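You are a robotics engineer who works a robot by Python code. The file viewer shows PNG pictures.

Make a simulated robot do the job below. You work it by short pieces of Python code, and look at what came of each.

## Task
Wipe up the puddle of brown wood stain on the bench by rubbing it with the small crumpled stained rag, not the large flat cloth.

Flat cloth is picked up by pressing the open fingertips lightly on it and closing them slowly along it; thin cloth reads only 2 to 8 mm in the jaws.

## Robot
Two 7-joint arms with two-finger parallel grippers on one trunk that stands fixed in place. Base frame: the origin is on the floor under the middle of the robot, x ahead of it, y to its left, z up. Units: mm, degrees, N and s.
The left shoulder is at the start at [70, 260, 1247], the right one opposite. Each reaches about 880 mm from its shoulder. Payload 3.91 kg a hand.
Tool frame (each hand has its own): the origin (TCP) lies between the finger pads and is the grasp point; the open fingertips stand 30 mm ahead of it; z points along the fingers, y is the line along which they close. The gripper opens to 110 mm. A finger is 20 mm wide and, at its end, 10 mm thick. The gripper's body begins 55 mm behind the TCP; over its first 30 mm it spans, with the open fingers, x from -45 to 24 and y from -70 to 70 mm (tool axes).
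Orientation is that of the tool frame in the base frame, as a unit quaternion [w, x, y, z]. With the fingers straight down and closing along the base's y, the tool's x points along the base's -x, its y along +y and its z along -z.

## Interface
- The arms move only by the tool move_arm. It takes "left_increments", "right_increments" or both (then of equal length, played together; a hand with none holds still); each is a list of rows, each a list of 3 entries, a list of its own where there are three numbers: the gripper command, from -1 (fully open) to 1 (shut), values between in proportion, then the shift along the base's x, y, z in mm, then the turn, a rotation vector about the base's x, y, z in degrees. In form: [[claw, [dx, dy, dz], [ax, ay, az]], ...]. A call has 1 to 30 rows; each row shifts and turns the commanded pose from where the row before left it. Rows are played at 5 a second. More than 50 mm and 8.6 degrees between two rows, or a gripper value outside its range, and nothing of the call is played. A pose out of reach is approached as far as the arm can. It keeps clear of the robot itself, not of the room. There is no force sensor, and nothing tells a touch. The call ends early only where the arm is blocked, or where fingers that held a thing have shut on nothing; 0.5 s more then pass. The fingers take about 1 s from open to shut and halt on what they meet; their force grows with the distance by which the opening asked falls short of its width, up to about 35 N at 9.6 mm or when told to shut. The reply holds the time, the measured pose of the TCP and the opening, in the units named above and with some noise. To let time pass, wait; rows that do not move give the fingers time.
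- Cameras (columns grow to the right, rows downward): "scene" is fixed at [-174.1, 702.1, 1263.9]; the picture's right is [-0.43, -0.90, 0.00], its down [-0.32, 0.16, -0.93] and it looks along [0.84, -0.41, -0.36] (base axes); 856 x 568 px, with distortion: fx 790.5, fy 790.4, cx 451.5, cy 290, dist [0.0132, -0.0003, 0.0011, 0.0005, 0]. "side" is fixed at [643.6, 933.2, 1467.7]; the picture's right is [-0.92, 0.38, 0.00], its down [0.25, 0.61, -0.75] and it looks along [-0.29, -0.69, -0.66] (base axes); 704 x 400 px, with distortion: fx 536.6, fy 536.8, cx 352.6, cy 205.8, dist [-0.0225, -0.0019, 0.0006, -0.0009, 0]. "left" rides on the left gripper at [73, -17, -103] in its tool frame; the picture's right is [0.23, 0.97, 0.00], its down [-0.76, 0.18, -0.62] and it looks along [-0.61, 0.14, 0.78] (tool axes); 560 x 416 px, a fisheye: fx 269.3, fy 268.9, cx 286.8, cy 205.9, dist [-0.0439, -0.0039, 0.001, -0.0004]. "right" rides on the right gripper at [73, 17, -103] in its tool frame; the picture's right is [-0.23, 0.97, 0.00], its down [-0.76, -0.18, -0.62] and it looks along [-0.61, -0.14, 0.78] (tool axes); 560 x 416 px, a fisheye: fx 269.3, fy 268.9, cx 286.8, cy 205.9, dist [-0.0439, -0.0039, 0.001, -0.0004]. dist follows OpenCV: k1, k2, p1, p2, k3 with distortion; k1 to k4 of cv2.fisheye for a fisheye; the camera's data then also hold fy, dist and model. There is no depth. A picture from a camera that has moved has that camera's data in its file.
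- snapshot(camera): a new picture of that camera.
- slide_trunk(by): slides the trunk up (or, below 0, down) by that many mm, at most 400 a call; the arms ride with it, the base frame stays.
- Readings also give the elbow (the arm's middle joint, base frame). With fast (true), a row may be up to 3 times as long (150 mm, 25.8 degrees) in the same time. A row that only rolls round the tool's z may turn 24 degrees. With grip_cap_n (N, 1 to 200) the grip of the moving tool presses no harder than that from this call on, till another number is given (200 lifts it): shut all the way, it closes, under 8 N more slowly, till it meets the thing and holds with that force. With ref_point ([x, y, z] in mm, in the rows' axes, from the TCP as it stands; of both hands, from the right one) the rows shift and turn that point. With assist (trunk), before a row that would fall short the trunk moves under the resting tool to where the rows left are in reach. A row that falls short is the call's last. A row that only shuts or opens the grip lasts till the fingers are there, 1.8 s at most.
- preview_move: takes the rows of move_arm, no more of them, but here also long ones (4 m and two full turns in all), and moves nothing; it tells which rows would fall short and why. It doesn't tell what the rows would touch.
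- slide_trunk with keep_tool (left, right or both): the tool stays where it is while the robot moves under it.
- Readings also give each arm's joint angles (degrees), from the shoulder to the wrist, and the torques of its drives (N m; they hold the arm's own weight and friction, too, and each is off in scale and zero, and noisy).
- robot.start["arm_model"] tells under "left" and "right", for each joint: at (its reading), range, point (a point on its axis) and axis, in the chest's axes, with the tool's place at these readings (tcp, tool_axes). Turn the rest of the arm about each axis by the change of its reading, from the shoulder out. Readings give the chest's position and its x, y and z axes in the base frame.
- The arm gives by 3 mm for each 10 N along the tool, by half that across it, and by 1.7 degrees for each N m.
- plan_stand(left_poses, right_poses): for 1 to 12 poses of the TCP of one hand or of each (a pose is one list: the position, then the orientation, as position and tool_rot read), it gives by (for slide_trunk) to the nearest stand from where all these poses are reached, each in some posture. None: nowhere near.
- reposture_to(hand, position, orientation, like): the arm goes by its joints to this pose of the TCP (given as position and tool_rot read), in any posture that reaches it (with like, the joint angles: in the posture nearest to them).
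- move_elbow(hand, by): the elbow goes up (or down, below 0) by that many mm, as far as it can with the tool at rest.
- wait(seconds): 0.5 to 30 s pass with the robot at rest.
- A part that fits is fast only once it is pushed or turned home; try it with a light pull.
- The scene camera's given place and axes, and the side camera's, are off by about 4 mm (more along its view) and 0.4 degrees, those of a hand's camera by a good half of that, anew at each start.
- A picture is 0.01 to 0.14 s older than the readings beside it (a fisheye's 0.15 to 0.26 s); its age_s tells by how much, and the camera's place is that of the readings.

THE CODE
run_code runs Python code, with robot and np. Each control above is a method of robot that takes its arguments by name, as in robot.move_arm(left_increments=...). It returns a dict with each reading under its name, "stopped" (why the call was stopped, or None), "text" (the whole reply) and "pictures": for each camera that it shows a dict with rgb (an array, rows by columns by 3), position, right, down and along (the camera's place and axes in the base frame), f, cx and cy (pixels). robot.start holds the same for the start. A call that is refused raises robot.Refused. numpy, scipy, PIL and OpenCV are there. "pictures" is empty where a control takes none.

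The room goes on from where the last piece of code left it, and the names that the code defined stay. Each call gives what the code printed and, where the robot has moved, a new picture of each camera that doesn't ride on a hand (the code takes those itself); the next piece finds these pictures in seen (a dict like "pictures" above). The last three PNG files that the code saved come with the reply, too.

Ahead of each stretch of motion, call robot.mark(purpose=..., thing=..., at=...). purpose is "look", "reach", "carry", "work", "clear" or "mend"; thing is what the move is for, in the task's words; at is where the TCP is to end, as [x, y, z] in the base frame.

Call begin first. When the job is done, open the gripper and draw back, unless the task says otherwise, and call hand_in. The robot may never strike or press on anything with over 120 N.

Request:
begin()

```text
The code runs in /workdir/runs/start0.
time_s: 0.0
left_position: [310.6, 469.1, 1145.2]
left_tool_rot: [0.0, -0.001, 1.0, 0.0]
left_grip_width: 109.8
left_joint angles: [1.7, 123.2, 6.6, 134.8, -70.3, 28.4, 141.3]
left_joint torques: [7.3, 15.12, 4.78, -3.02, 0.04, 0.11, -0.02]
left_elbow: [96.1, 575.3, 1458.4]
right_position: [504.1, 80.6, 1165.9]
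right_tool_rot: [0.001, -0.001, 1.0, 0.0]
right_grip_width: 109.9
right_joint angles: [133.3, -16.8, -124.7, 77.0, -49.5, 50.4, -170.6]
right_joint torques: [22.66, 7.64, 3.87, -5.56, 0.04, -0.06, 0.0]
right_elbow: [338.8, -122.9, 1479.9]
trunk travel left (down, up): [-757.0, 183.0]
chest position: [-0.7, 1.4, 1246.9]
chest axes: [[1.0, 0.0004, -0.0001], [-0.0004, 1.0, -0.0003], [0.0001, 0.0003, 1.0]]
at 0 s; pictures: scene, side
```

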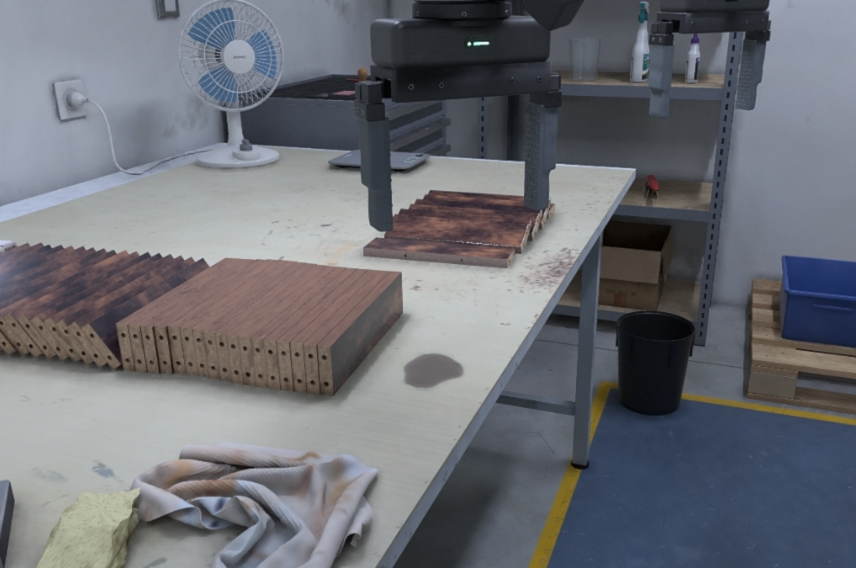

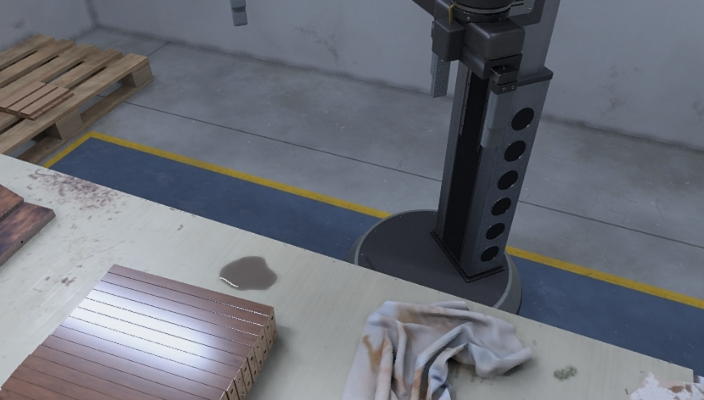

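```python
from PIL import Image
import cv2
print(robot.start.keys())
P={}
for c in ['scene','side','left','right']:
    r=robot.snapshot(camera=c)
    P[c]=r['pictures'][c]
    print(c,{k:v for k,v in P[c].items() if k!='rgb'})
    im=Image.fromarray(P[c]['rgb']); im=im.resize((im.width*2,im.height*2),Image.LANCZOS); im.save(f'{c}0.png')
print(robot.start['arm_model'])
```

```text
dict_keys(['stopped', 'text', 'time_s', 'left_position', 'left_tool_rot', 'left_grip_width', 'left_joint angles', 'left_joint torques', 'left_elbow', 'right_position', 'right_tool_rot', 'right_grip_width', 'right_joint angles', 'right_joint torques', 'right_elbow', 'trunk travel left (down, up)', 'chest position', 'chest axes', 'pictures', 'arm_model'])
scene {'position': array([-174.1,  702.1, 1263.9]), 'right': array([-0.4342, -0.9008,  0.    ]), 'down': array([-0.3247,  0.1565, -0.9328]), 'along': array([ 0.8403, -0.405 , -0.3604]), 'f': 790.5, 'cx': 451.5, 'cy': 290.0, 'fy': 790.4, 'dist': array([ 0.0132, -0.0003,  0.0011,  0.0005,  0.    ]), 'model': 'radial', 'age_s': 0.097}
side {'position': array([ 643.6,  933.2, 1467.7]), 'right': array([-0.9247,  0.3808,  0.    ]), 'down': array([ 0.2522,  0.6125, -0.7491]), 'along': array([-0.2853, -0.6927, -0.6624]), 'f': 536.6, 'cx': 352.6, 'cy': 205.8, 'fy': 536.8, 'dist': array([-0.0225, -0.0019,  0.0006, -0.0009,  0.    ]), 'model': 'radial', 'age_s': 0.103}
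left {'position': array([ 237.9,  452. , 1247.8]), 'right': array([-2.289e-01,  9.734e-01, -9.000e-04]), 'down': array([0.7614, 0.1797, 0.623 ]), 'along': array([ 0.6066,  0.1418, -0.7823]), 'f': 269.3, 'cx': 286.8, 'cy': 205.9, 'fy': 268.9, 'dist': array([-0.0439, -0.0039,  0.001 , -0.0004]), 'model': 'fisheye', 'age_s': 0.195}
right {'position': array([ 431.6,   97.5, 1269.2]), 'right': array([ 2.263e-01,  9.741e-01, -3.000e-04]), 'down': array([ 0.7606, -0.1764,  0.6247]), 'along': array([ 0.6085, -0.1417, -0.7809]), 'f': 269.3, 'cx': 286.8, 'cy': 205.9, 'fy': 268.9, 'dist': array([-0.0439, -0.0039,  0.001 , -0.0004]), 'model': 'fisheye', 'age_s': 0.18}
{'left': {'at': [1.69, 123.18, 6.57, 134.81, -70.27, 28.43, 141.35], 'range': [[-66.0, 170.0], [-23.0, 147.0], [-147.0, 147.0], [2.0, 144.0], [-84.0, 84.0], [-115.0, 115.0], [-172.0, 172.0]], 'point': [[69.8, 187.4, 0.1], [69.8, 259.8, 0.2], [68.0, 354.8, 62.3], [94.4, 574.5, 211.1], [281.4, 444.4, 157.0], [310.2, 467.5, 88.8], [310.2, 467.5, 33.8]], 'axis': [[0.0, -1.0, -0.0003], [0.9996, 0.0, 0.0296], [0.0162, -0.8368, -0.5473], [0.139, 0.5439, -0.8276], [-0.6863, -0.5495, -0.4764], [-0.6251, 0.7806, 0.0001], [-0.0003, -0.0003, 1.0]], 'slides': [False, False, False, False, False, False, False], 'tcp': [310.3, 467.5, -101.2], 'tool_axes': [[-1.0, -0.0006, -0.0003], [-0.0006, 1.0, 0.0003], [0.0003, 0.0003, -1.0]]}, 'right': {'at': [133.35, -16.79, -124.72, 76.97, -49.5, 50.39, -170.65], 'range': [[-66.0, 170.0], [-23.0, 147.0], [-147.0, 147.0], [2.0, 144.0], [-84.0, 84.0], [-115.0, 115.0], [-172.0, 172.0]], 'point': [[69.8, -188.1, 0.0], [69.8, -260.5, 0.0], [148.9, -227.7, 74.6], [340.0, -126.9, 230.9], [445.3, 69.4, 158.7], [504.3, 79.1, 109.3], [504.3, 79.2, 54.3]], 'axis': [[0.0, -1.0, -0.0003], [0.6865, 0.0002, -0.7271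], [0.6961, 0.2886, 0.6574], [-0.6839, 0.5451, 0.4849], [0.6289, 0.1037, 0.7705], [-0.163, 0.9866, 0.0003], [0.0002, 0.0003, -1.0]], 'slides': [False, False, False, False, False, False, False], 'tcp': [504.3, 79.2, -80.7], 'tool_axes': [[-1.0, -0.0005, -0.0002], [-0.0005, 1.0, 0.0003], [0.0002, 0.0003, -1.0]]}}
at 0 s; pictures: side0.png, left0.png, right0.png
```

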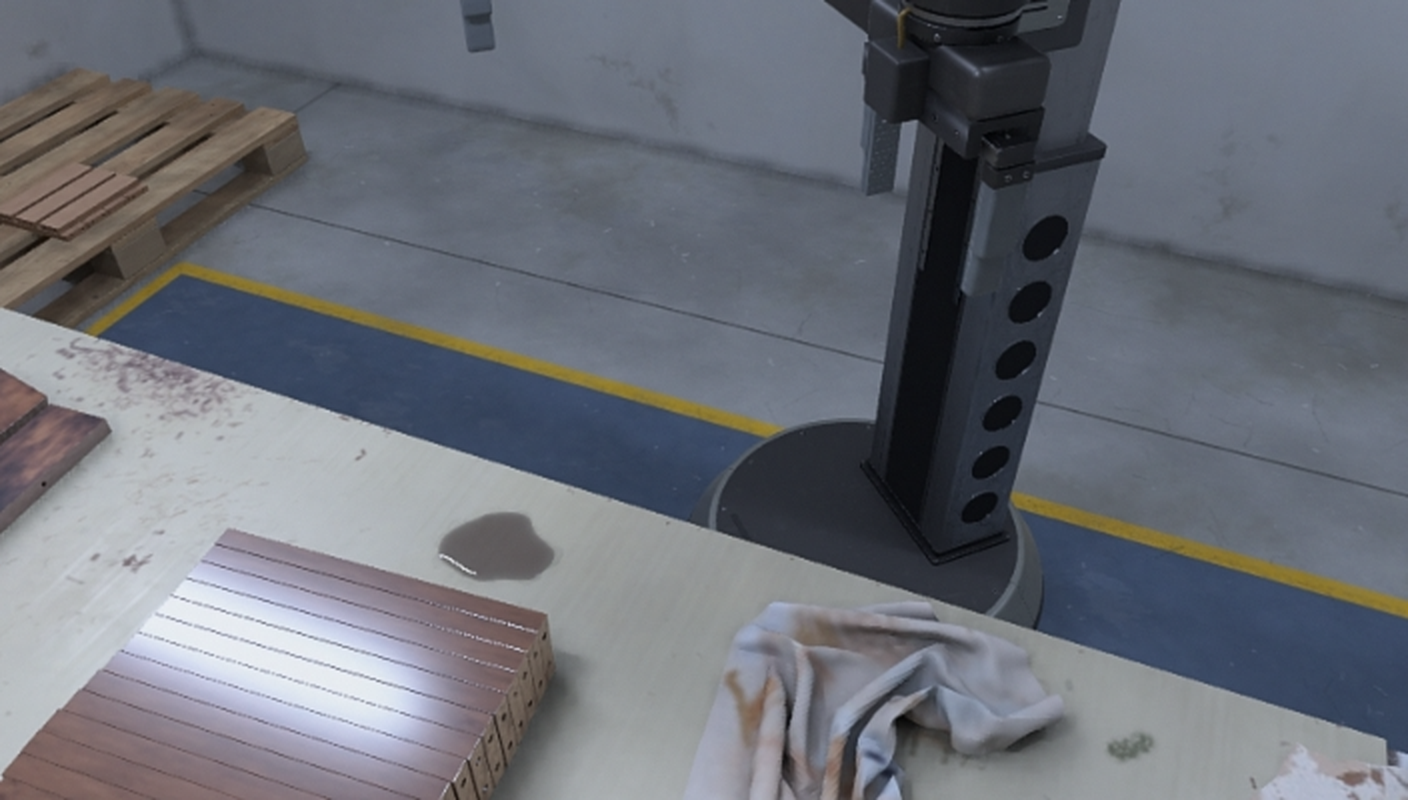

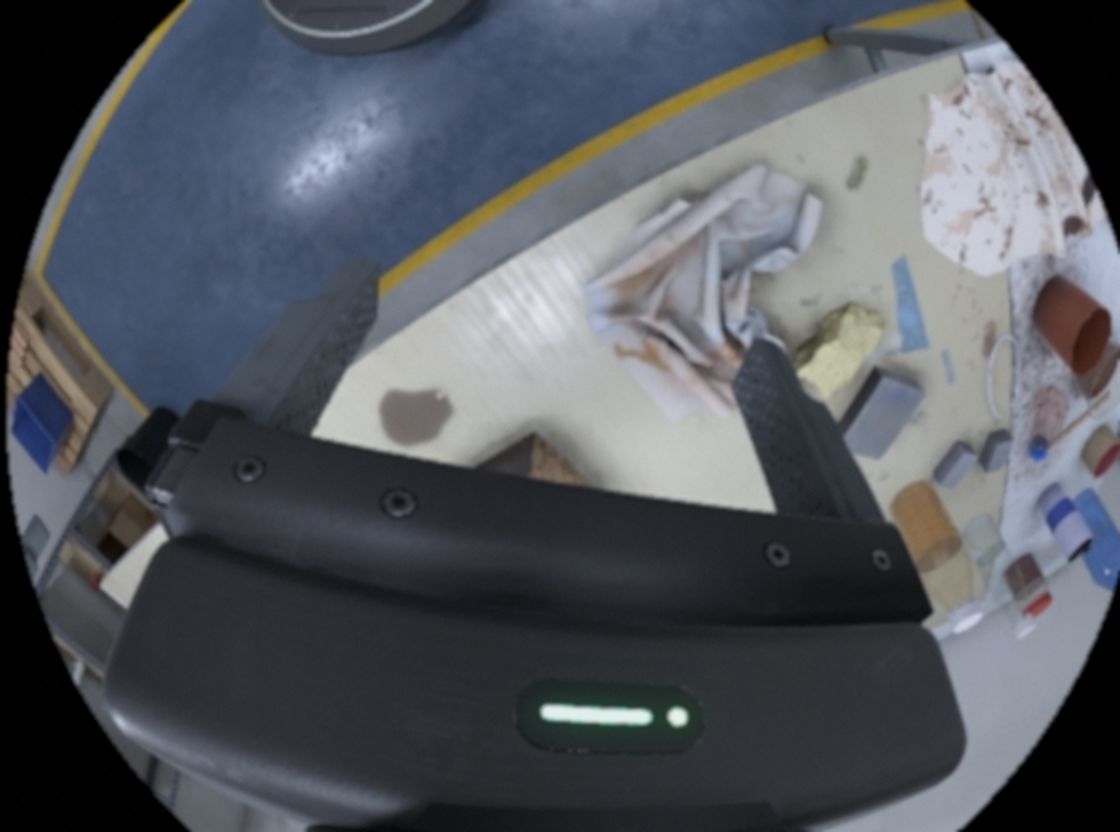

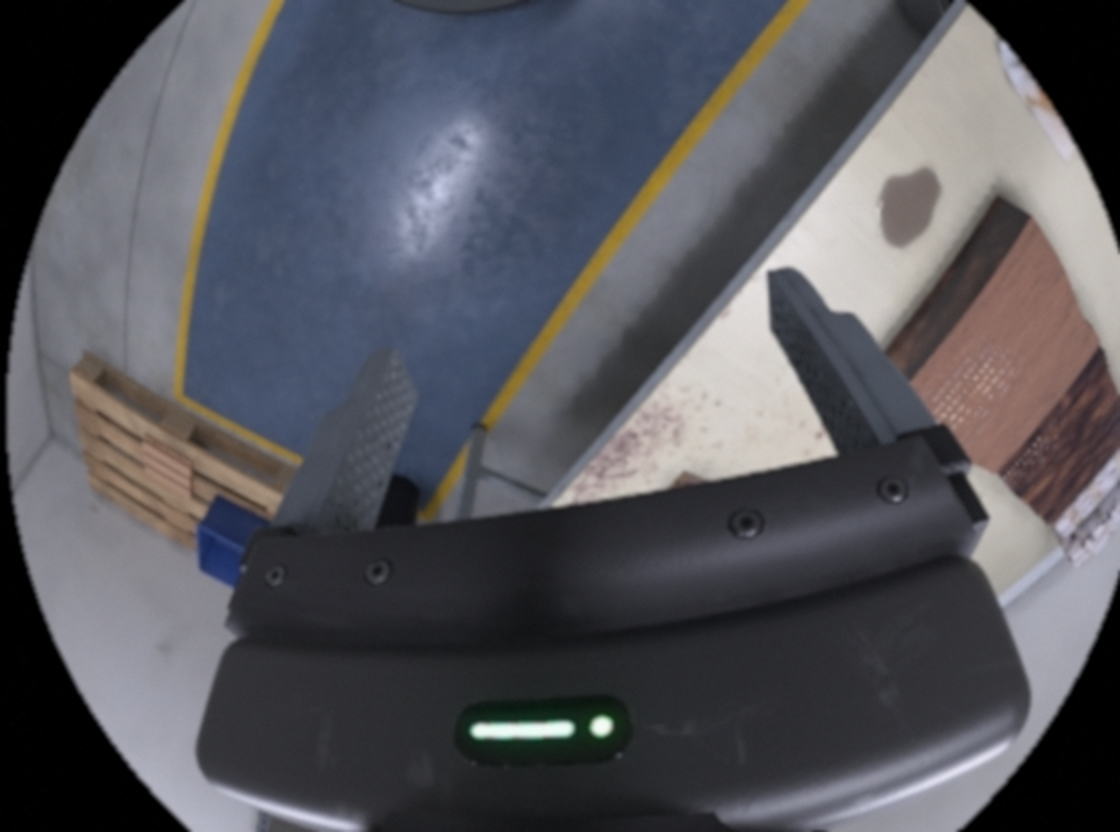

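View /workdir/runs/start0/scene0.png

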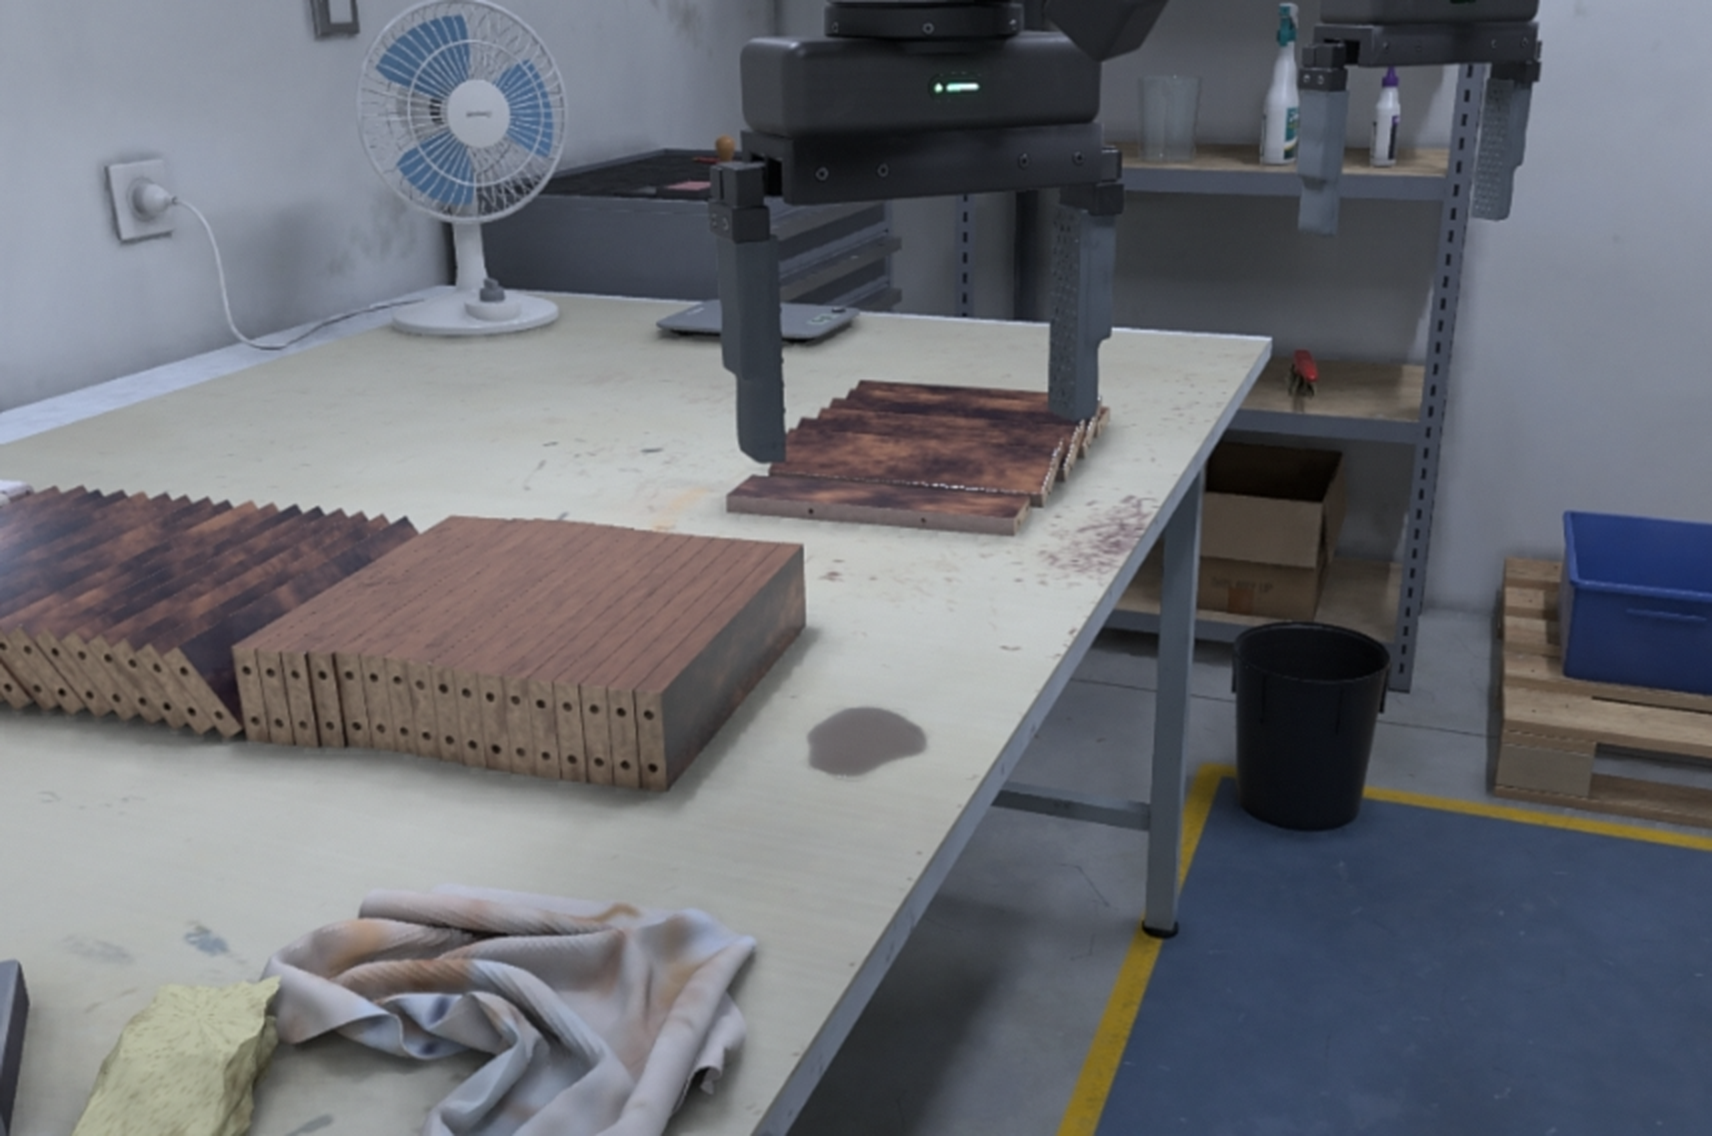

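```python
def Kmat(c): return np.array([[c['f'],0,c['cx']],[0,c['fy'],c['cy']],[0,0,1.]])
def Rm(c): return np.array([c['right'],c['down'],c['along']])
def ray(c,uv):
    uv=np.array(uv,float).reshape(-1,1,2)
    if c['model']=='fisheye': n=cv2.fisheye.undistortPoints(uv,Kmat(c),np.array(c['dist'],float))
    else: n=cv2.undistortPoints(uv,Kmat(c),np.array(c['dist'],float))
    n=n.reshape(-1,2); d=np.c_[n,np.ones(len(n))]@Rm(c)
    d/=np.linalg.norm(d,axis=1)[:,None]
    return d
def proj(c,X):
    X=np.array(X,float).reshape(-1,3); Y=(X-c['position'])@Rm(c).T
    if c['model']=='fisheye':
        r=np.hypot(Y[:,0],Y[:,1]); th=np.arctan2(r,Y[:,2]); k=c['dist']
        td=th*(1+k[0]*th**2+k[1]*th**4+k[2]*th**6+k[3]*th**8)
        s=td/np.maximum(r,1e-9)
        return np.c_[c['f']*Y[:,0]*s+c['cx'],c['fy']*Y[:,1]*s+c['cy']]
    x=Y[:,0]/Y[:,2];y=Y[:,1]/Y[:,2];k1,k2,p1,p2,k3=c['dist'];r2=x*x+y*y
    f=1+k1*r2+k2*r2**2+k3*r2**3
    xd=x*f+2*p1*x*y+p2*(r2+2*x*x); yd=y*f+p1*(r2+2*y*y)+2*p2*x*y
    o=np.c_[c['f']*xd+c['cx'],c['fy']*yd+c['cy']]
    o[(Y[:,2]<=0)|(r2>2)]=-1000
    return o
def onz(c,uv,z):
    d=ray(c,uv); t=(z-c['position'][2])/d[:,2]
    return c['position']+d*t[:,None]
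def tri(obs):
    A=np.zeros((3,3));b=np.zeros(3);L=[]
    for c,uv in obs:
        d=ray(c,uv)[0];M=np.eye(3)-np.outer(d,d);A+=M;b+=M@c['position'];L.append((M,c['position']))
    X=np.linalg.solve(A,b)
    return X.round(1),[round(float(np.linalg.norm(M@(X-p))),1) for M,p in L]
def h(p): return (np.array(p,float)+.5)/2-.5
S,D,L,R=P['scene'],P['side'],P['left'],P['right']
print('puddle',tri([(S,h((865,740))),(D,h((497,547))),(L,h((415,415))),(R,h((909,205)))]))
print('stack corner top near',tri([(S,h((662,694))),(D,h((547,613))),(L,h((533,433))),(R,h((1031,218)))]))
print('stack corner bot near',tri([(S,h((667,790))),(R,h((999,196)))]))
print('stack corner top far',tri([(S,h((803,545))),(D,h((227,529)))]))
def ortho(c,z,x0,x1,y0,y1,s=1.5):
    # up = +x, left = +y
    xs=np.arange(x1,x0,-1/s);ys=np.arange(y1,y0,-1/s)
    Y,X=np.meshgrid(ys,xs)
    uv=proj(c,np.c_[X.ravel(),Y.ravel(),np.full(X.size,z)]).reshape(*X.shape,2).astype(np.float32)
    im=cv2.remap(c['rgb'],uv[...,0],uv[...,1],cv2.INTER_CUBIC)
    im=np.ascontiguousarray(im)
    for x in range(int(np.ceil(x0/50)*50),int(x1),50):
        r=int((x1-x)*s); 
        cv2.putText(im,str(x),(0,r),0,0.4,(255,0,0),1)
        for y in range(int(np.ceil(y0/50)*50),int(y1),50):
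            cc=int((y1-y)*s); cv2.drawMarker(im,(cc,r),(255,0,0),cv2.MARKER_CROSS,6,1)
    for y in range(int(np.ceil(y0/50)*50),int(y1),50):
        cv2.putText(im,str(y),(int((y1-y)*s)-12,12),0,0.4,(255,0,0),1)
    return im
```

```text
puddle (array([584.7, 369.5, 849.2]), [8.7, 1.4, 3.6, 6.8])
stack corner top near (array([569.1, 488. , 900.2]), [4.2, 4.0, 23.9, 18.0])
stack corner bot near (array([577.1, 490. , 850.3]), [8.1, 8.1])
stack corner top far (array([762.6, 326.2, 900.5]), [0.1, 0.1])
at 0 s; pictures: none, as the robot has not moved
```

```python
print('puddle',tri([(S,h((865,740))),(D,h((497,547)))]),tri([(L,h((415,415))),(R,h((909,205)))]))
print('corner',tri([(S,h((662,694))),(D,h((547,613)))]))
ims=[ortho(c,845,100,850,150,900,1.0) for c in (S,D,L,R)]
Image.fromarray(np.vstack([np.hstack(ims[:2]),np.hstack(ims[2:])])).save('o.png')
```

```text
puddle (array([582.7, 362.8, 843. ]), [0.6, 0.6]) (array([589.6, 373.3, 848.4]), [2.2, 2.2])
corner (array([572.3, 486. , 902.5]), [0.5, 0.5])
at 0 s; pictures: o.png
```

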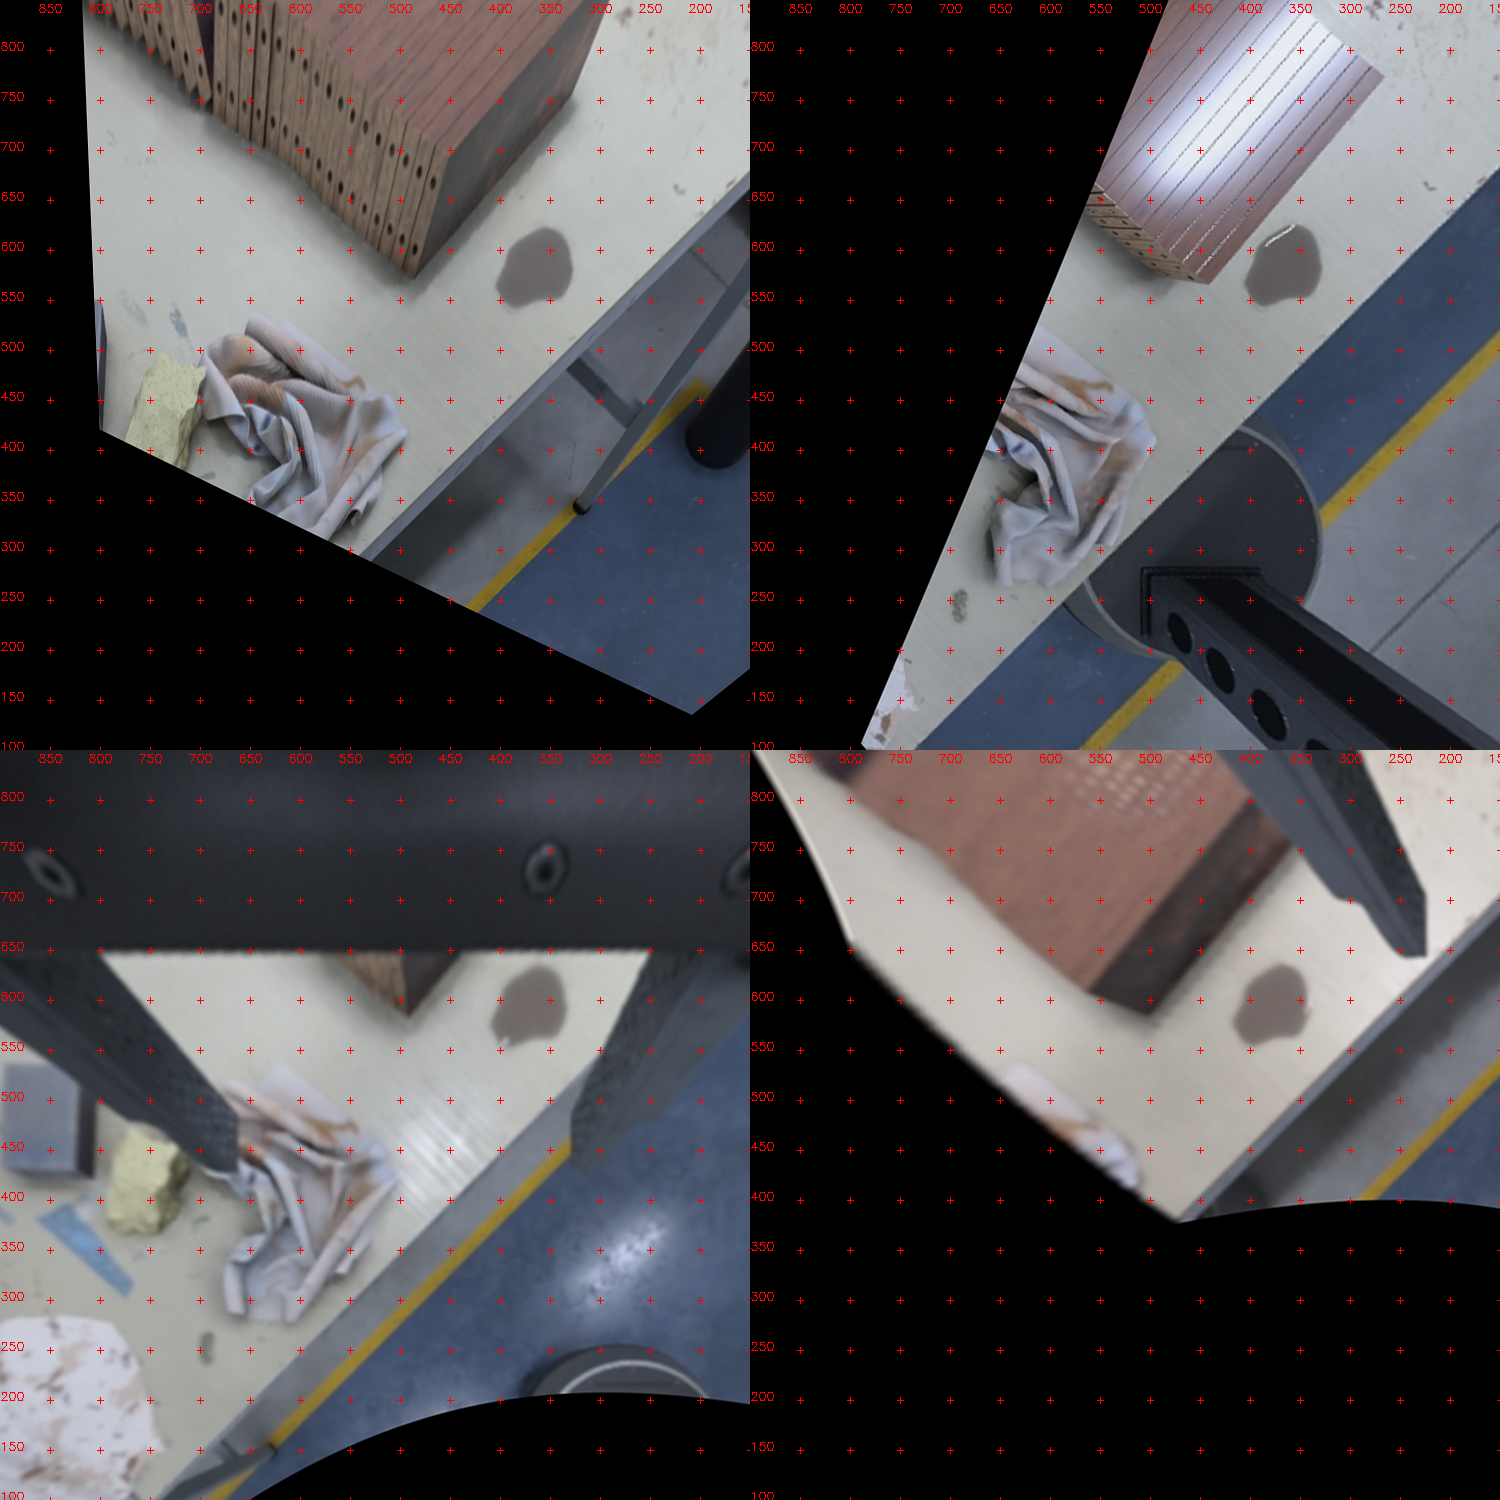

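```python
acc=[robot.snapshot(camera='left')['pictures']['left'] for i in range(8)]
La=dict(acc[0]); La['rgb']=np.mean([a['rgb'].astype(float) for a in acc],0).astype(np.uint8)
Image.fromarray(ortho(La,848,-150,800,450,1500,1.1)).save('o.png')
im=Image.fromarray(La['rgb'][0:260,280:560]); im.resize((1120,1040),Image.BICUBIC).save('o2.png')
im=Image.fromarray(S['rgb'][420:568,0:400]); im.resize((1600,592),Image.BICUBIC).save('o3.png')
```

```text
at 0 s; pictures: o.png, o2.png, o3.png
```

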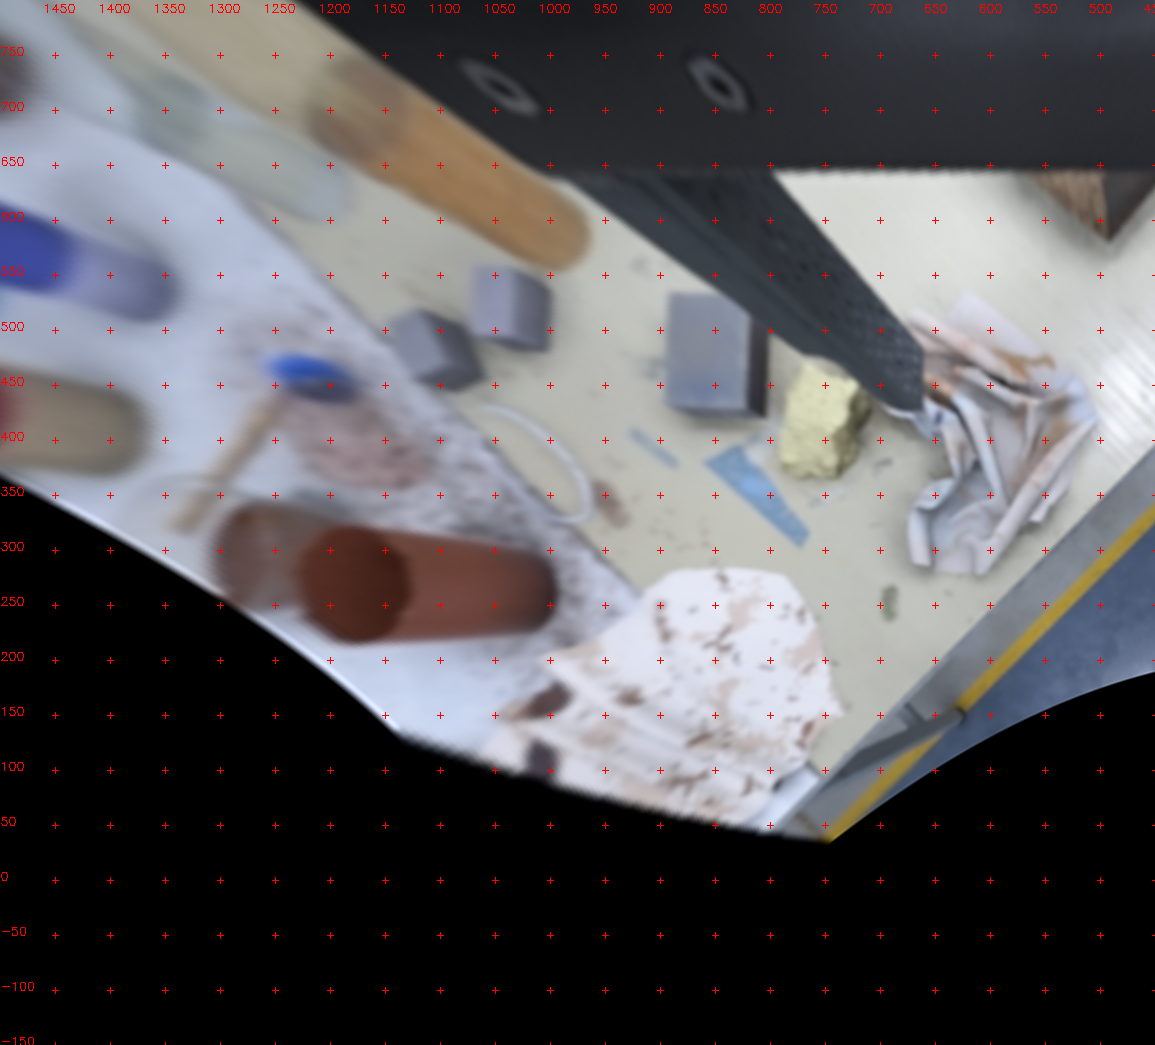

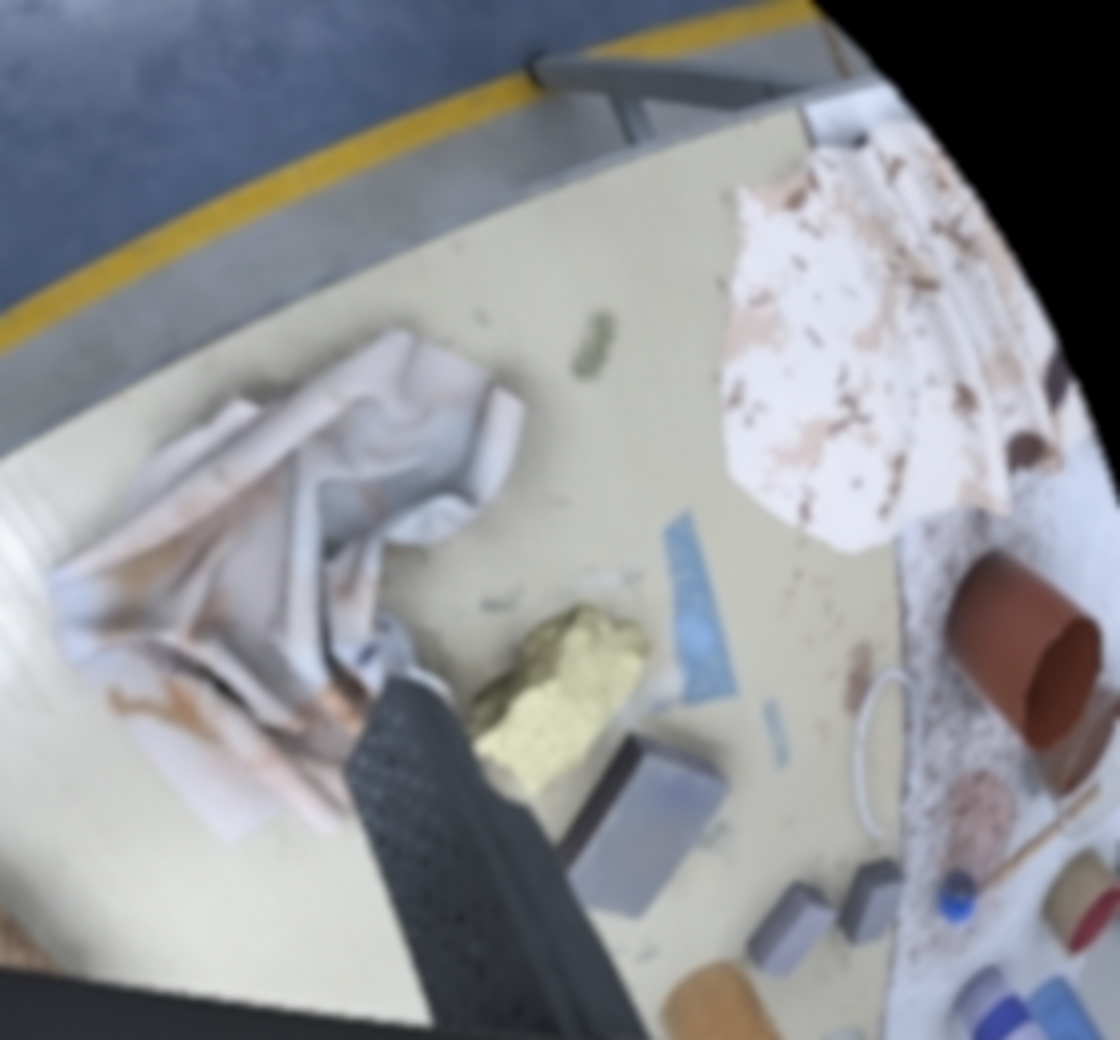

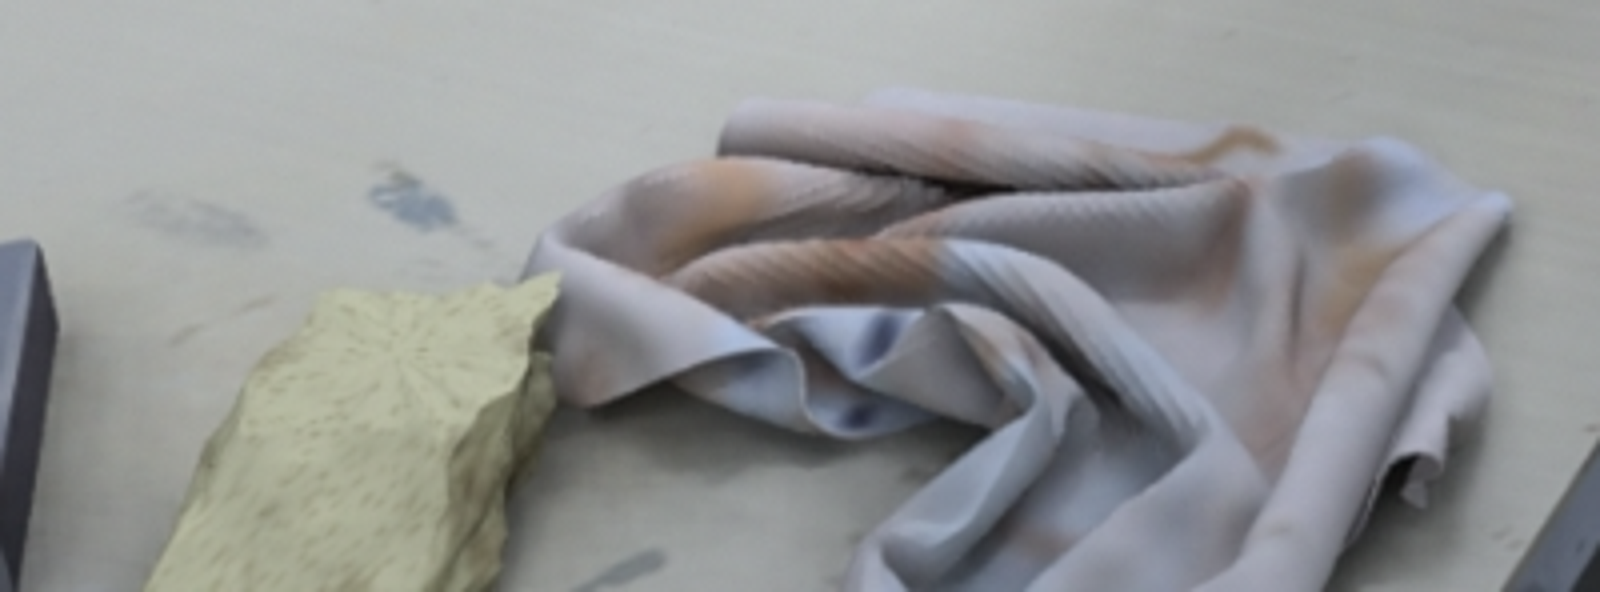

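```python
def avg(cam,n=5):
    acc=[robot.snapshot(camera=cam)['pictures'][cam] for i in range(n)]
    a=dict(acc[0]); a['rgb']=np.mean([x['rgb'].astype(float) for x in acc],0).astype(np.uint8)
    for k in ('position','right','down','along'): a[k]=np.mean([x[k] for x in acc],0)
    return a
S0,D0,L0,R0=[avg(c) for c in ('scene','side','left','right')]
ims=[ortho(c,868,240,560,470,800,2.0) for c in (S0,D0,L0)]
Image.fromarray(np.hstack(ims)).save('o.png')
p=np.array(robot.start['left_position'])
wps=[(415,598,990),(415,598,880),(415,598,1080),(587,372,1080),(587,372,882),(640,320,882),(530,430,882)]
rows=[];q=p
for w in wps: rows.append([-1,list(map(float,np.array(w)-q)),[0,0,0]]); q=np.array(w)
print(robot.preview_move(left_increments=rows)['text'])
```

```text
left hand would fall short: row 5, 6, 7 (row 5: joint 1, 2 at its end (1 is at the shoulder); short by 98.0 mm and 0.0 degrees; another posture of the arm reaches the last pose; with assist the robot looks for a place from which the rows are in reach)
at 0 s; pictures: scene, side, o.png
```

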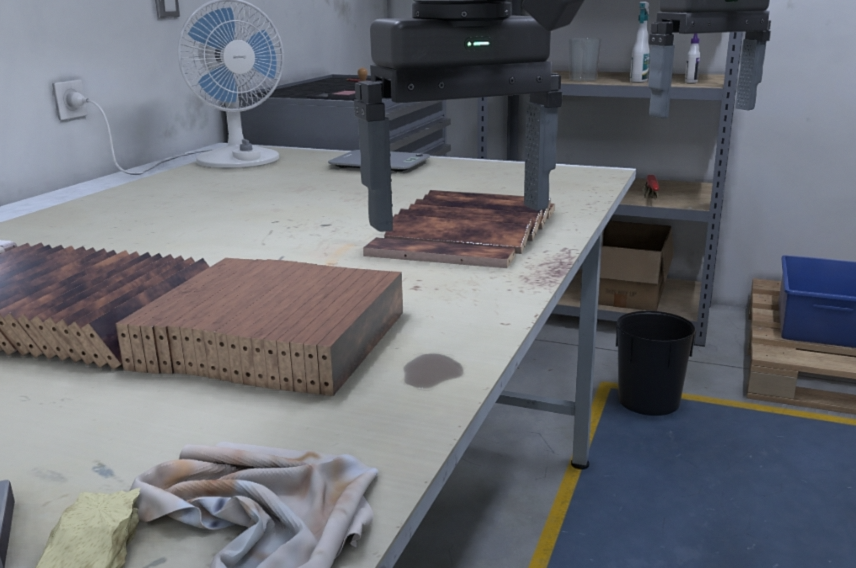

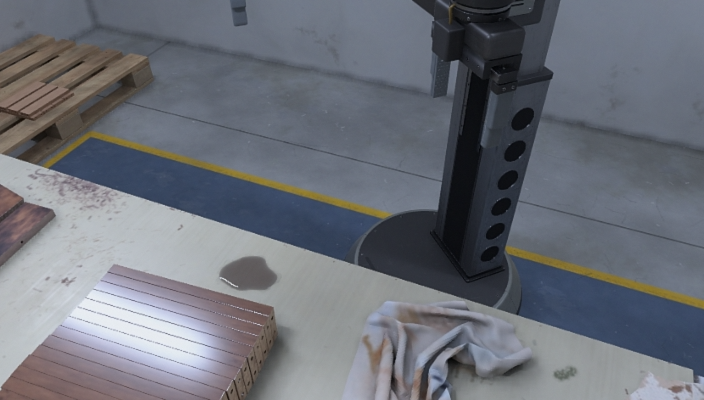

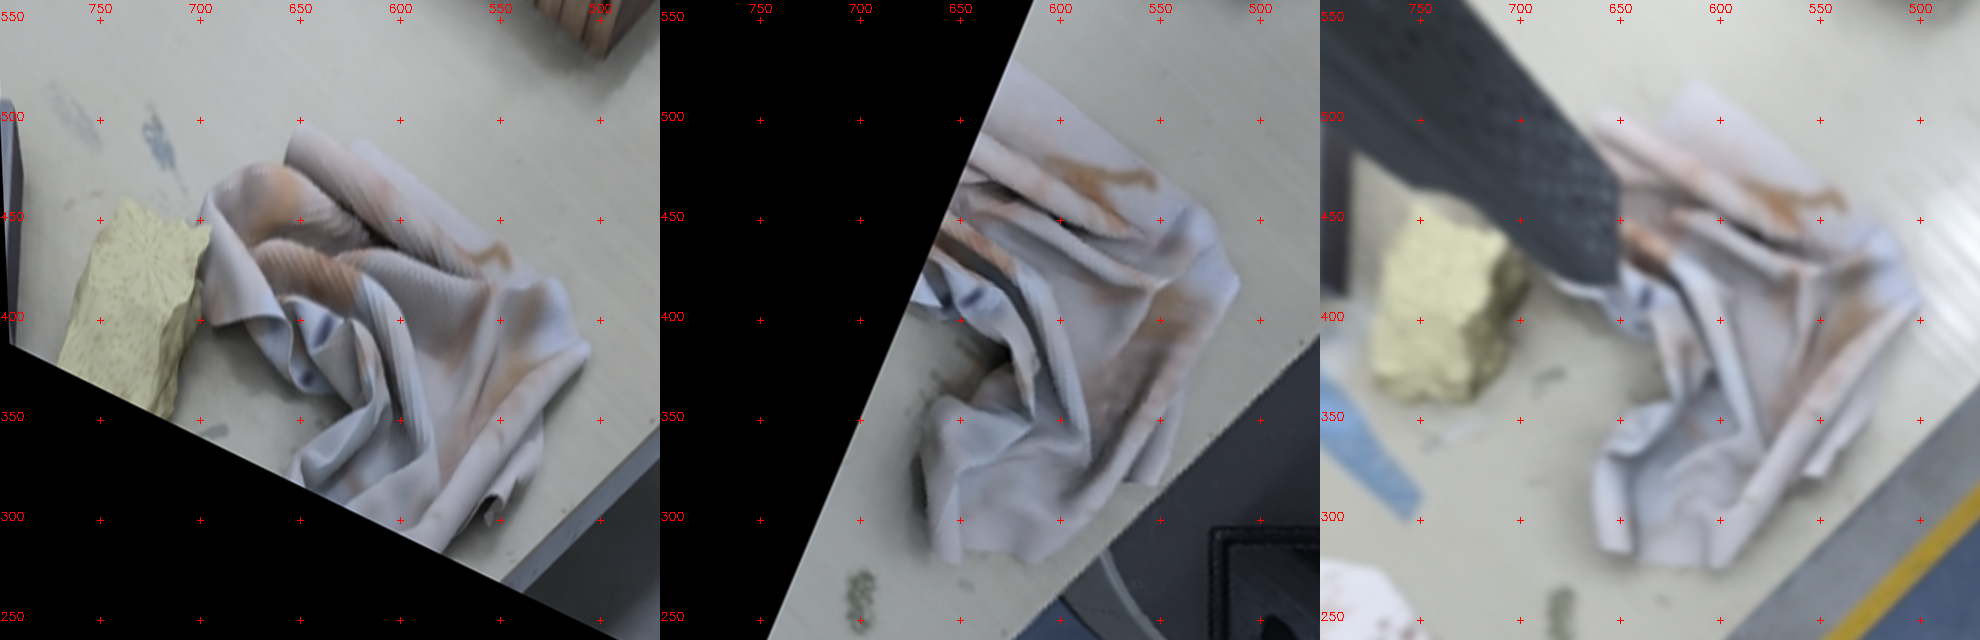

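```python
def prev(wps,dz,yaw=0):
    rows=[];q=p
    for i,w in enumerate(wps):
        w=np.array(w,float)+[0,0,dz]
        rows.append([-1,list(map(float,w-q)),[0,0,yaw if i==0 else 0]]); q=w
    return robot.preview_move(left_increments=rows)['text']
wps=[(410,595,985),(410,595,875),(410,595,1090),(587,372,1090),(587,372,870),(650,310,870),(550,340,870),(520,440,870),(520,440,1080),(410,595,1080),(410,595,890),(410,595,1050)]
for dz in (100,130,160,200):
    print(dz,prev(wps,dz))
print(robot.plan_stand(left_poses=[list(w)+[0,0,1,0] for w in wps])['text'])
```

```text
100 left hand would fall short: row 4, 5, 6, 7 (row 4: joint 2, 5 at its end (1 is at the shoulder); short by 24.0 mm and 0.0 degrees; another posture of the arm reaches the last pose; with assist the robot looks for a place from which the rows are in reach)
130 left hand would fall short: row 4, 5, 6, 7 (row 4: joint 2, 5 at its end (1 is at the shoulder); short by 55.0 mm and 0.0 degrees; another posture of the arm reaches the last pose; with assist the robot looks for a place from which the rows are in reach)
160 left hand would fall short: row 4, 5, 6, 7 (row 4: joint 2, 5 at its end (1 is at the shoulder); short by 86.0 mm and 0.0 degrees; another posture of the arm reaches the last pose; with assist the robot looks for a place from which the rows are in reach)
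200 left hand would fall short: row 4, 5, 6, 7, 9 (row 4: joint 2, 5 at its end (1 is at the shoulder); short by 153.0 mm and 0.0 degrees; another posture of the arm reaches the last pose; with assist the robot looks for a place from which the rows are in reach)
by: -100.0
at 0 s; pictures: scene, side
```

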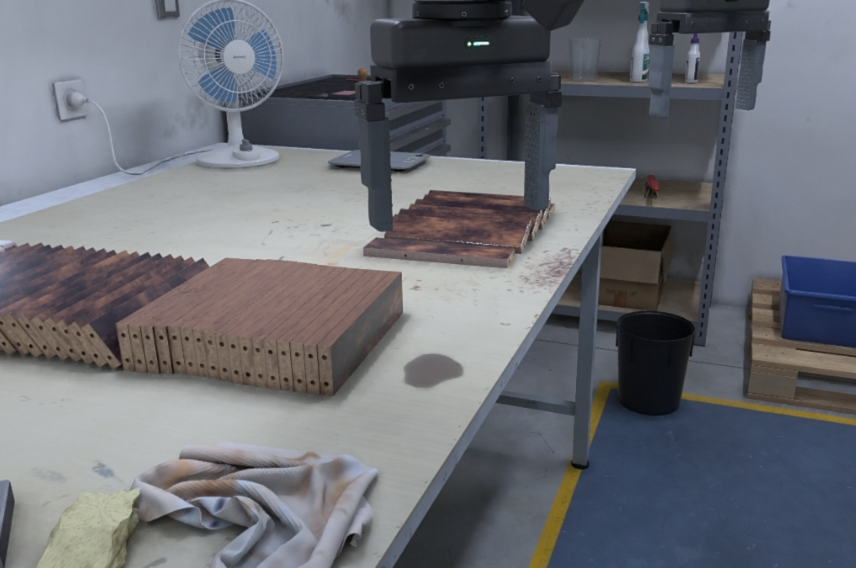

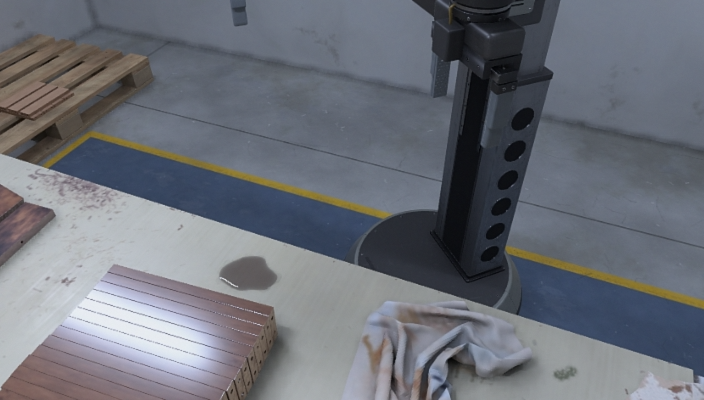

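```python
from scipy.spatial.transform import Rotation as Rot
from scipy.optimize import least_squares, minimize
M=robot.start['arm_model']['left']
at=np.array(M['at']);rng=np.array(M['range']);pts=np.array(M['point']);axs=np.array(M['axis']);axs/=np.linalg.norm(axs,axis=1)[:,None]
def rod(a,t):
    K=np.array([[0,-a[2],a[1]],[a[2],0,-a[0]],[-a[1],a[0],0]]);return np.eye(3)+np.sin(t)*K+(1-np.cos(t))*K@K
def fk(q,full=False):
    Rr=np.eye(3);t=np.zeros(3);PP=[];AA=[]
    for i in range(7):
        PP.append(Rr@pts[i]+t);AA.append(Rr@axs[i])
        r=rod(axs[i],np.radians(q[i]-at[i]))
        t=t+Rr@(pts[i]-r@pts[i]);Rr=Rr@r
    X=Rr@np.array(M['tcp'])+t;T=Rr@np.array(M['tool_axes']).T
    return (X,T,np.array(PP),np.array(AA)) if full else (X,T)
def jac(q):
    X,T,PP,AA=fk(q,True)
    return np.vstack([np.cross(AA,X-PP).T,AA.T])
chest=np.array([-0.7,1.4,1246.9]);T0=np.diag([-1.,1,-1])
def ik(X,T,q0,dz=0):
    Xc=np.array(X)-chest-[0,0,dz]
    def con(v):
        x,t=fk(v[:7]);return np.r_[(x-Xc)/10,Rot.from_matrix(t@T.T).as_rotvec()*57]
    r=minimize(lambda v:-v[7]+1e-4*np.sum((v[:7]-q0)**2),np.r_[q0,0],method='SLSQP',constraints=[{'type':'eq','fun':con},{'type':'ineq','fun':lambda v:np.r_[v[:7]-rng[:,0]-v[7],rng[:,1]-v[:7]-v[7]]}],options={'maxiter':150})
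    return r.x[:7],r.x[7],np.abs(con(r.x)).max()
np.set_printoptions(precision=1,suppress=True,linewidth=160)
rs=np.random.RandomState(0)
for dz in (0,-100):
  for X in [(410,595,985),(410,595,878),(587,372,1080),(587,372,878),(640,320,878)]:
    sols=[]
    for k in range(10):
        q0=at if k==0 else rs.uniform(rng[:,0],rng[:,1])
        q,m,e=ik(X,T0,q0,dz)
        if e<.05 and m>0 and not any(np.abs(q-s[0]).max()<25 for s in sols): sols.append((q,m))
    print(dz,X)
    for q,m in sols: print('   ',q,round(m,1),'elbow',fk(q,True)[2][3]+chest+[0,0,dz])
```

```text
0 (410, 595, 985)
    [-37.  118.    6.6  99.3 -53.4  16.6 115.8] 29.0 elbow [ 202.3  593.7 1372.9]
0 (410, 595, 878)
    [-57.6 125.7  -1.   95.  -25.6  13.8 123.6] 8.4 elbow [ 271.9  568.6 1339.2]
    [102.9  21.1 131.1  93.3  43.8   9.7 156.1] 15.9 elbow [ 409.4  419.1 1304.4]
0 (587, 372, 1080)
    [-63.2 144.2  56.7  81.  -76.8  23.8 131.7] 2.8 elbow [ 364.3  461.5 1377.1]
0 (587, 372, 878)
0 (640, 320, 878)
-100 (410, 595, 985)
    [-22.4 123.9   2.1  99.6 -60.9  26.7 114.2] 23.1 elbow [ 178.6  574.6 1331.2]
    [134.2  16.2 123.5 102.1  35.6  32.5 148.5] 23.5 elbow [ 336.4  391.4 1382.9]
-100 (410, 595, 878)
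    [-37.9 118.9   4.9  99.4 -50.7  16.7 116.6] 28.1 elbow [ 207.3  591.1 1274.3]
    [118.3  19.  126.1 100.3  41.   19.  151.1] 20.9 elbow [ 385.6  407.7 1296.7]
-100 (587, 372, 1080)
    [ 131.3   28.4 -137.7   76.8  -74.7   40.1  128.5] 9.3 elbow [ 341.4  423.  1356.2]
-100 (587, 372, 878)
    [ 107.7   35.9 -127.8   82.2  -64.8   17.7  135.5] 19.2 elbow [ 380.4  463.3 1226.5]
-100 (640, 320, 878)
at 0 s; pictures: none, as the robot has not moved
```

```python
qB=np.array([115,45,-130,90,-62,20,125.])
for dz in (-100,-140,-180,-220):
  print(dz)
  for X in [(410,595,985),(410,595,878),(410,595,1080),(587,372,1080),(587,372,878),(640,320,878),(530,430,878)]:
    q,m,e=ik(X,T0,qB,dz)
    print('   ',X,q,round(m,1),round(e,2),'elbow',fk(q,True)[2][3]+chest+[0,0,dz])
```

```text
-100
    (410, 595, 985) [ 147.2   69.3 -148.4   95.6  -85.4   17.   107.5] -1.4 0.0 elbow [ 172.   609.3 1258.1]
    (410, 595, 878) [ 125.5   74.4 -138.3   95.8  -75.3    7.6  108.5] 8.7 0.0 elbow [ 181.6  620.  1199. ]
    (410, 595, 1080) [ 157.8   60.3 -154.    89.8  -91.    27.3  101.9] -7.0 0.0 elbow [ 170.2  582.9 1321.2]
    (587, 372, 1080) [ 131.3   28.4 -137.7   76.8  -74.7   40.1  128.5] 9.3 0.0 elbow [ 341.4  423.  1356.2]
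    (587, 372, 878) [ 107.7   35.9 -127.8   82.2  -64.8   17.7  135.5] 19.2 0.0 elbow [ 380.4  463.3 1226.5]
    (640, 320, 878) [ 104.2   24.  -127.9   66.6  -64.9   24.3  133.7] 19.1 0.0 elbow [ 418.5  392.6 1215.6]
    (530, 430, 878) [ 111.4   48.  -129.2   93.5  -66.2   12.8  133.3] 17.8 0.0 elbow [ 328.6  526.1 1227.9]
-140
    (410, 595, 985) [ 152.6   65.9 -151.    93.9  -88.    21.2  105.8] -4.0 0.0 elbow [ 170.5  600.4 1243.9]
    (410, 595, 878) [ 134.8   73.2 -142.6   96.5  -79.6   10.7  108.6] 4.4 0.0 elbow [ 176.8  617.9 1179.4]
    (410, 595, 1080) [ 160.1   55.5 -156.1   85.4  -93.1   32.1   97.7] -9.1 0.0 elbow [ 172.2  565.8 1308.6]
    (587, 372, 1080) [ 134.6   25.1 -140.7   72.   -77.7   45.8  123.6] 6.3 0.0 elbow [ 335.8  403.9 1336.3]
    (587, 372, 878) [ 113.    35.4 -129.5   83.2  -66.5   21.4  135.7] 17.5 0.0 elbow [ 373.3  461.  1214.9]
    (640, 320, 878) [ 108.9   23.6 -129.6   67.7  -66.6   27.8  133.8] 17.4 0.0 elbow [ 412.5  390.5 1203.9]
    (530, 430, 878) [ 117.5   47.3 -131.3   94.5  -68.3   16.7  133.7] 15.7 0.0 elbow [ 321.1  523.5 1215.5]
-180
    (410, 595, 985) [ 156.6   61.9 -153.2   91.1  -90.2   25.6  103.2] -6.2 0.0 elbow [ 170.1  588.4 1230.9]
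    (410, 595, 878) [ 142.7   71.1 -146.3   96.3  -83.3   14.3  108.1] 0.7 0.0 elbow [ 173.5  613.6 1161.8]
    (410, 595, 1080) [ 161.2   50.2 -158.5   79.5  -95.5   37.    91.8] -11.5 0.0 elbow [ 177.2  544.5 1295.3]
    (587, 372, 1080) [ 136.8   20.7 -145.    65.   -82.    52.4  116.2] 2.0 0.0 elbow [ 333.9  378.2 1312.4]
    (587, 372, 878) [ 118.1   34.5 -131.3   83.3  -68.3   25.5  135.3] 15.7 0.0 elbow [ 365.4  456.2 1202.1]
    (640, 320, 878) [ 113.4   22.7 -131.3   67.6  -68.3   31.8  133.1] 15.7 0.0 elbow [ 405.8  385.5 1190.5]
    (530, 430, 878) [ 123.4   46.2 -133.3   94.6  -70.3   20.9  133.4] 13.7 0.0 elbow [ 313.   518.6 1202.3]
-220
    (410, 595, 985) [ 159.4   57.3 -155.3   87.2  -92.3   30.3   99.5] -8.3 0.0 elbow [ 171.2  572.7 1218.4]
    (410, 595, 878) [ 149.1   68.3 -149.3   95.2  -86.3   18.3  107. ] -2.3 0.0 elbow [ 171.4  606.7 1146.3]
    (410, 595, 1080) [ 160.9   44.2 -161.9   71.5  -98.9   42.5   83.5] -14.9 0.0 elbow [ 188.   518.1 1279.9]
    (587, 372, 1080) [ 136.8   13.9 -153.2   52.9  -90.2   62.3  101.7] -6.2 0.0 elbow [ 343.   338.2 1278.2]
    (587, 372, 878) [ 122.9   33.1 -133.1   82.3  -70.1   29.9  134.1] 13.9 0.0 elbow [ 357.2  448.6 1188.1]
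    (640, 320, 878) [ 117.6   21.2 -133.3   66.2  -70.3   36.2  131.5] 13.7 0.0 elbow [ 398.7  377.1 1175.2]
    (530, 430, 878) [ 128.8   44.6 -135.3   93.7  -72.3   25.4  132.3] 11.7 0.0 elbow [ 304.8  511.2 1188.3]
at 0 s; pictures: none, as the robot has not moved
```

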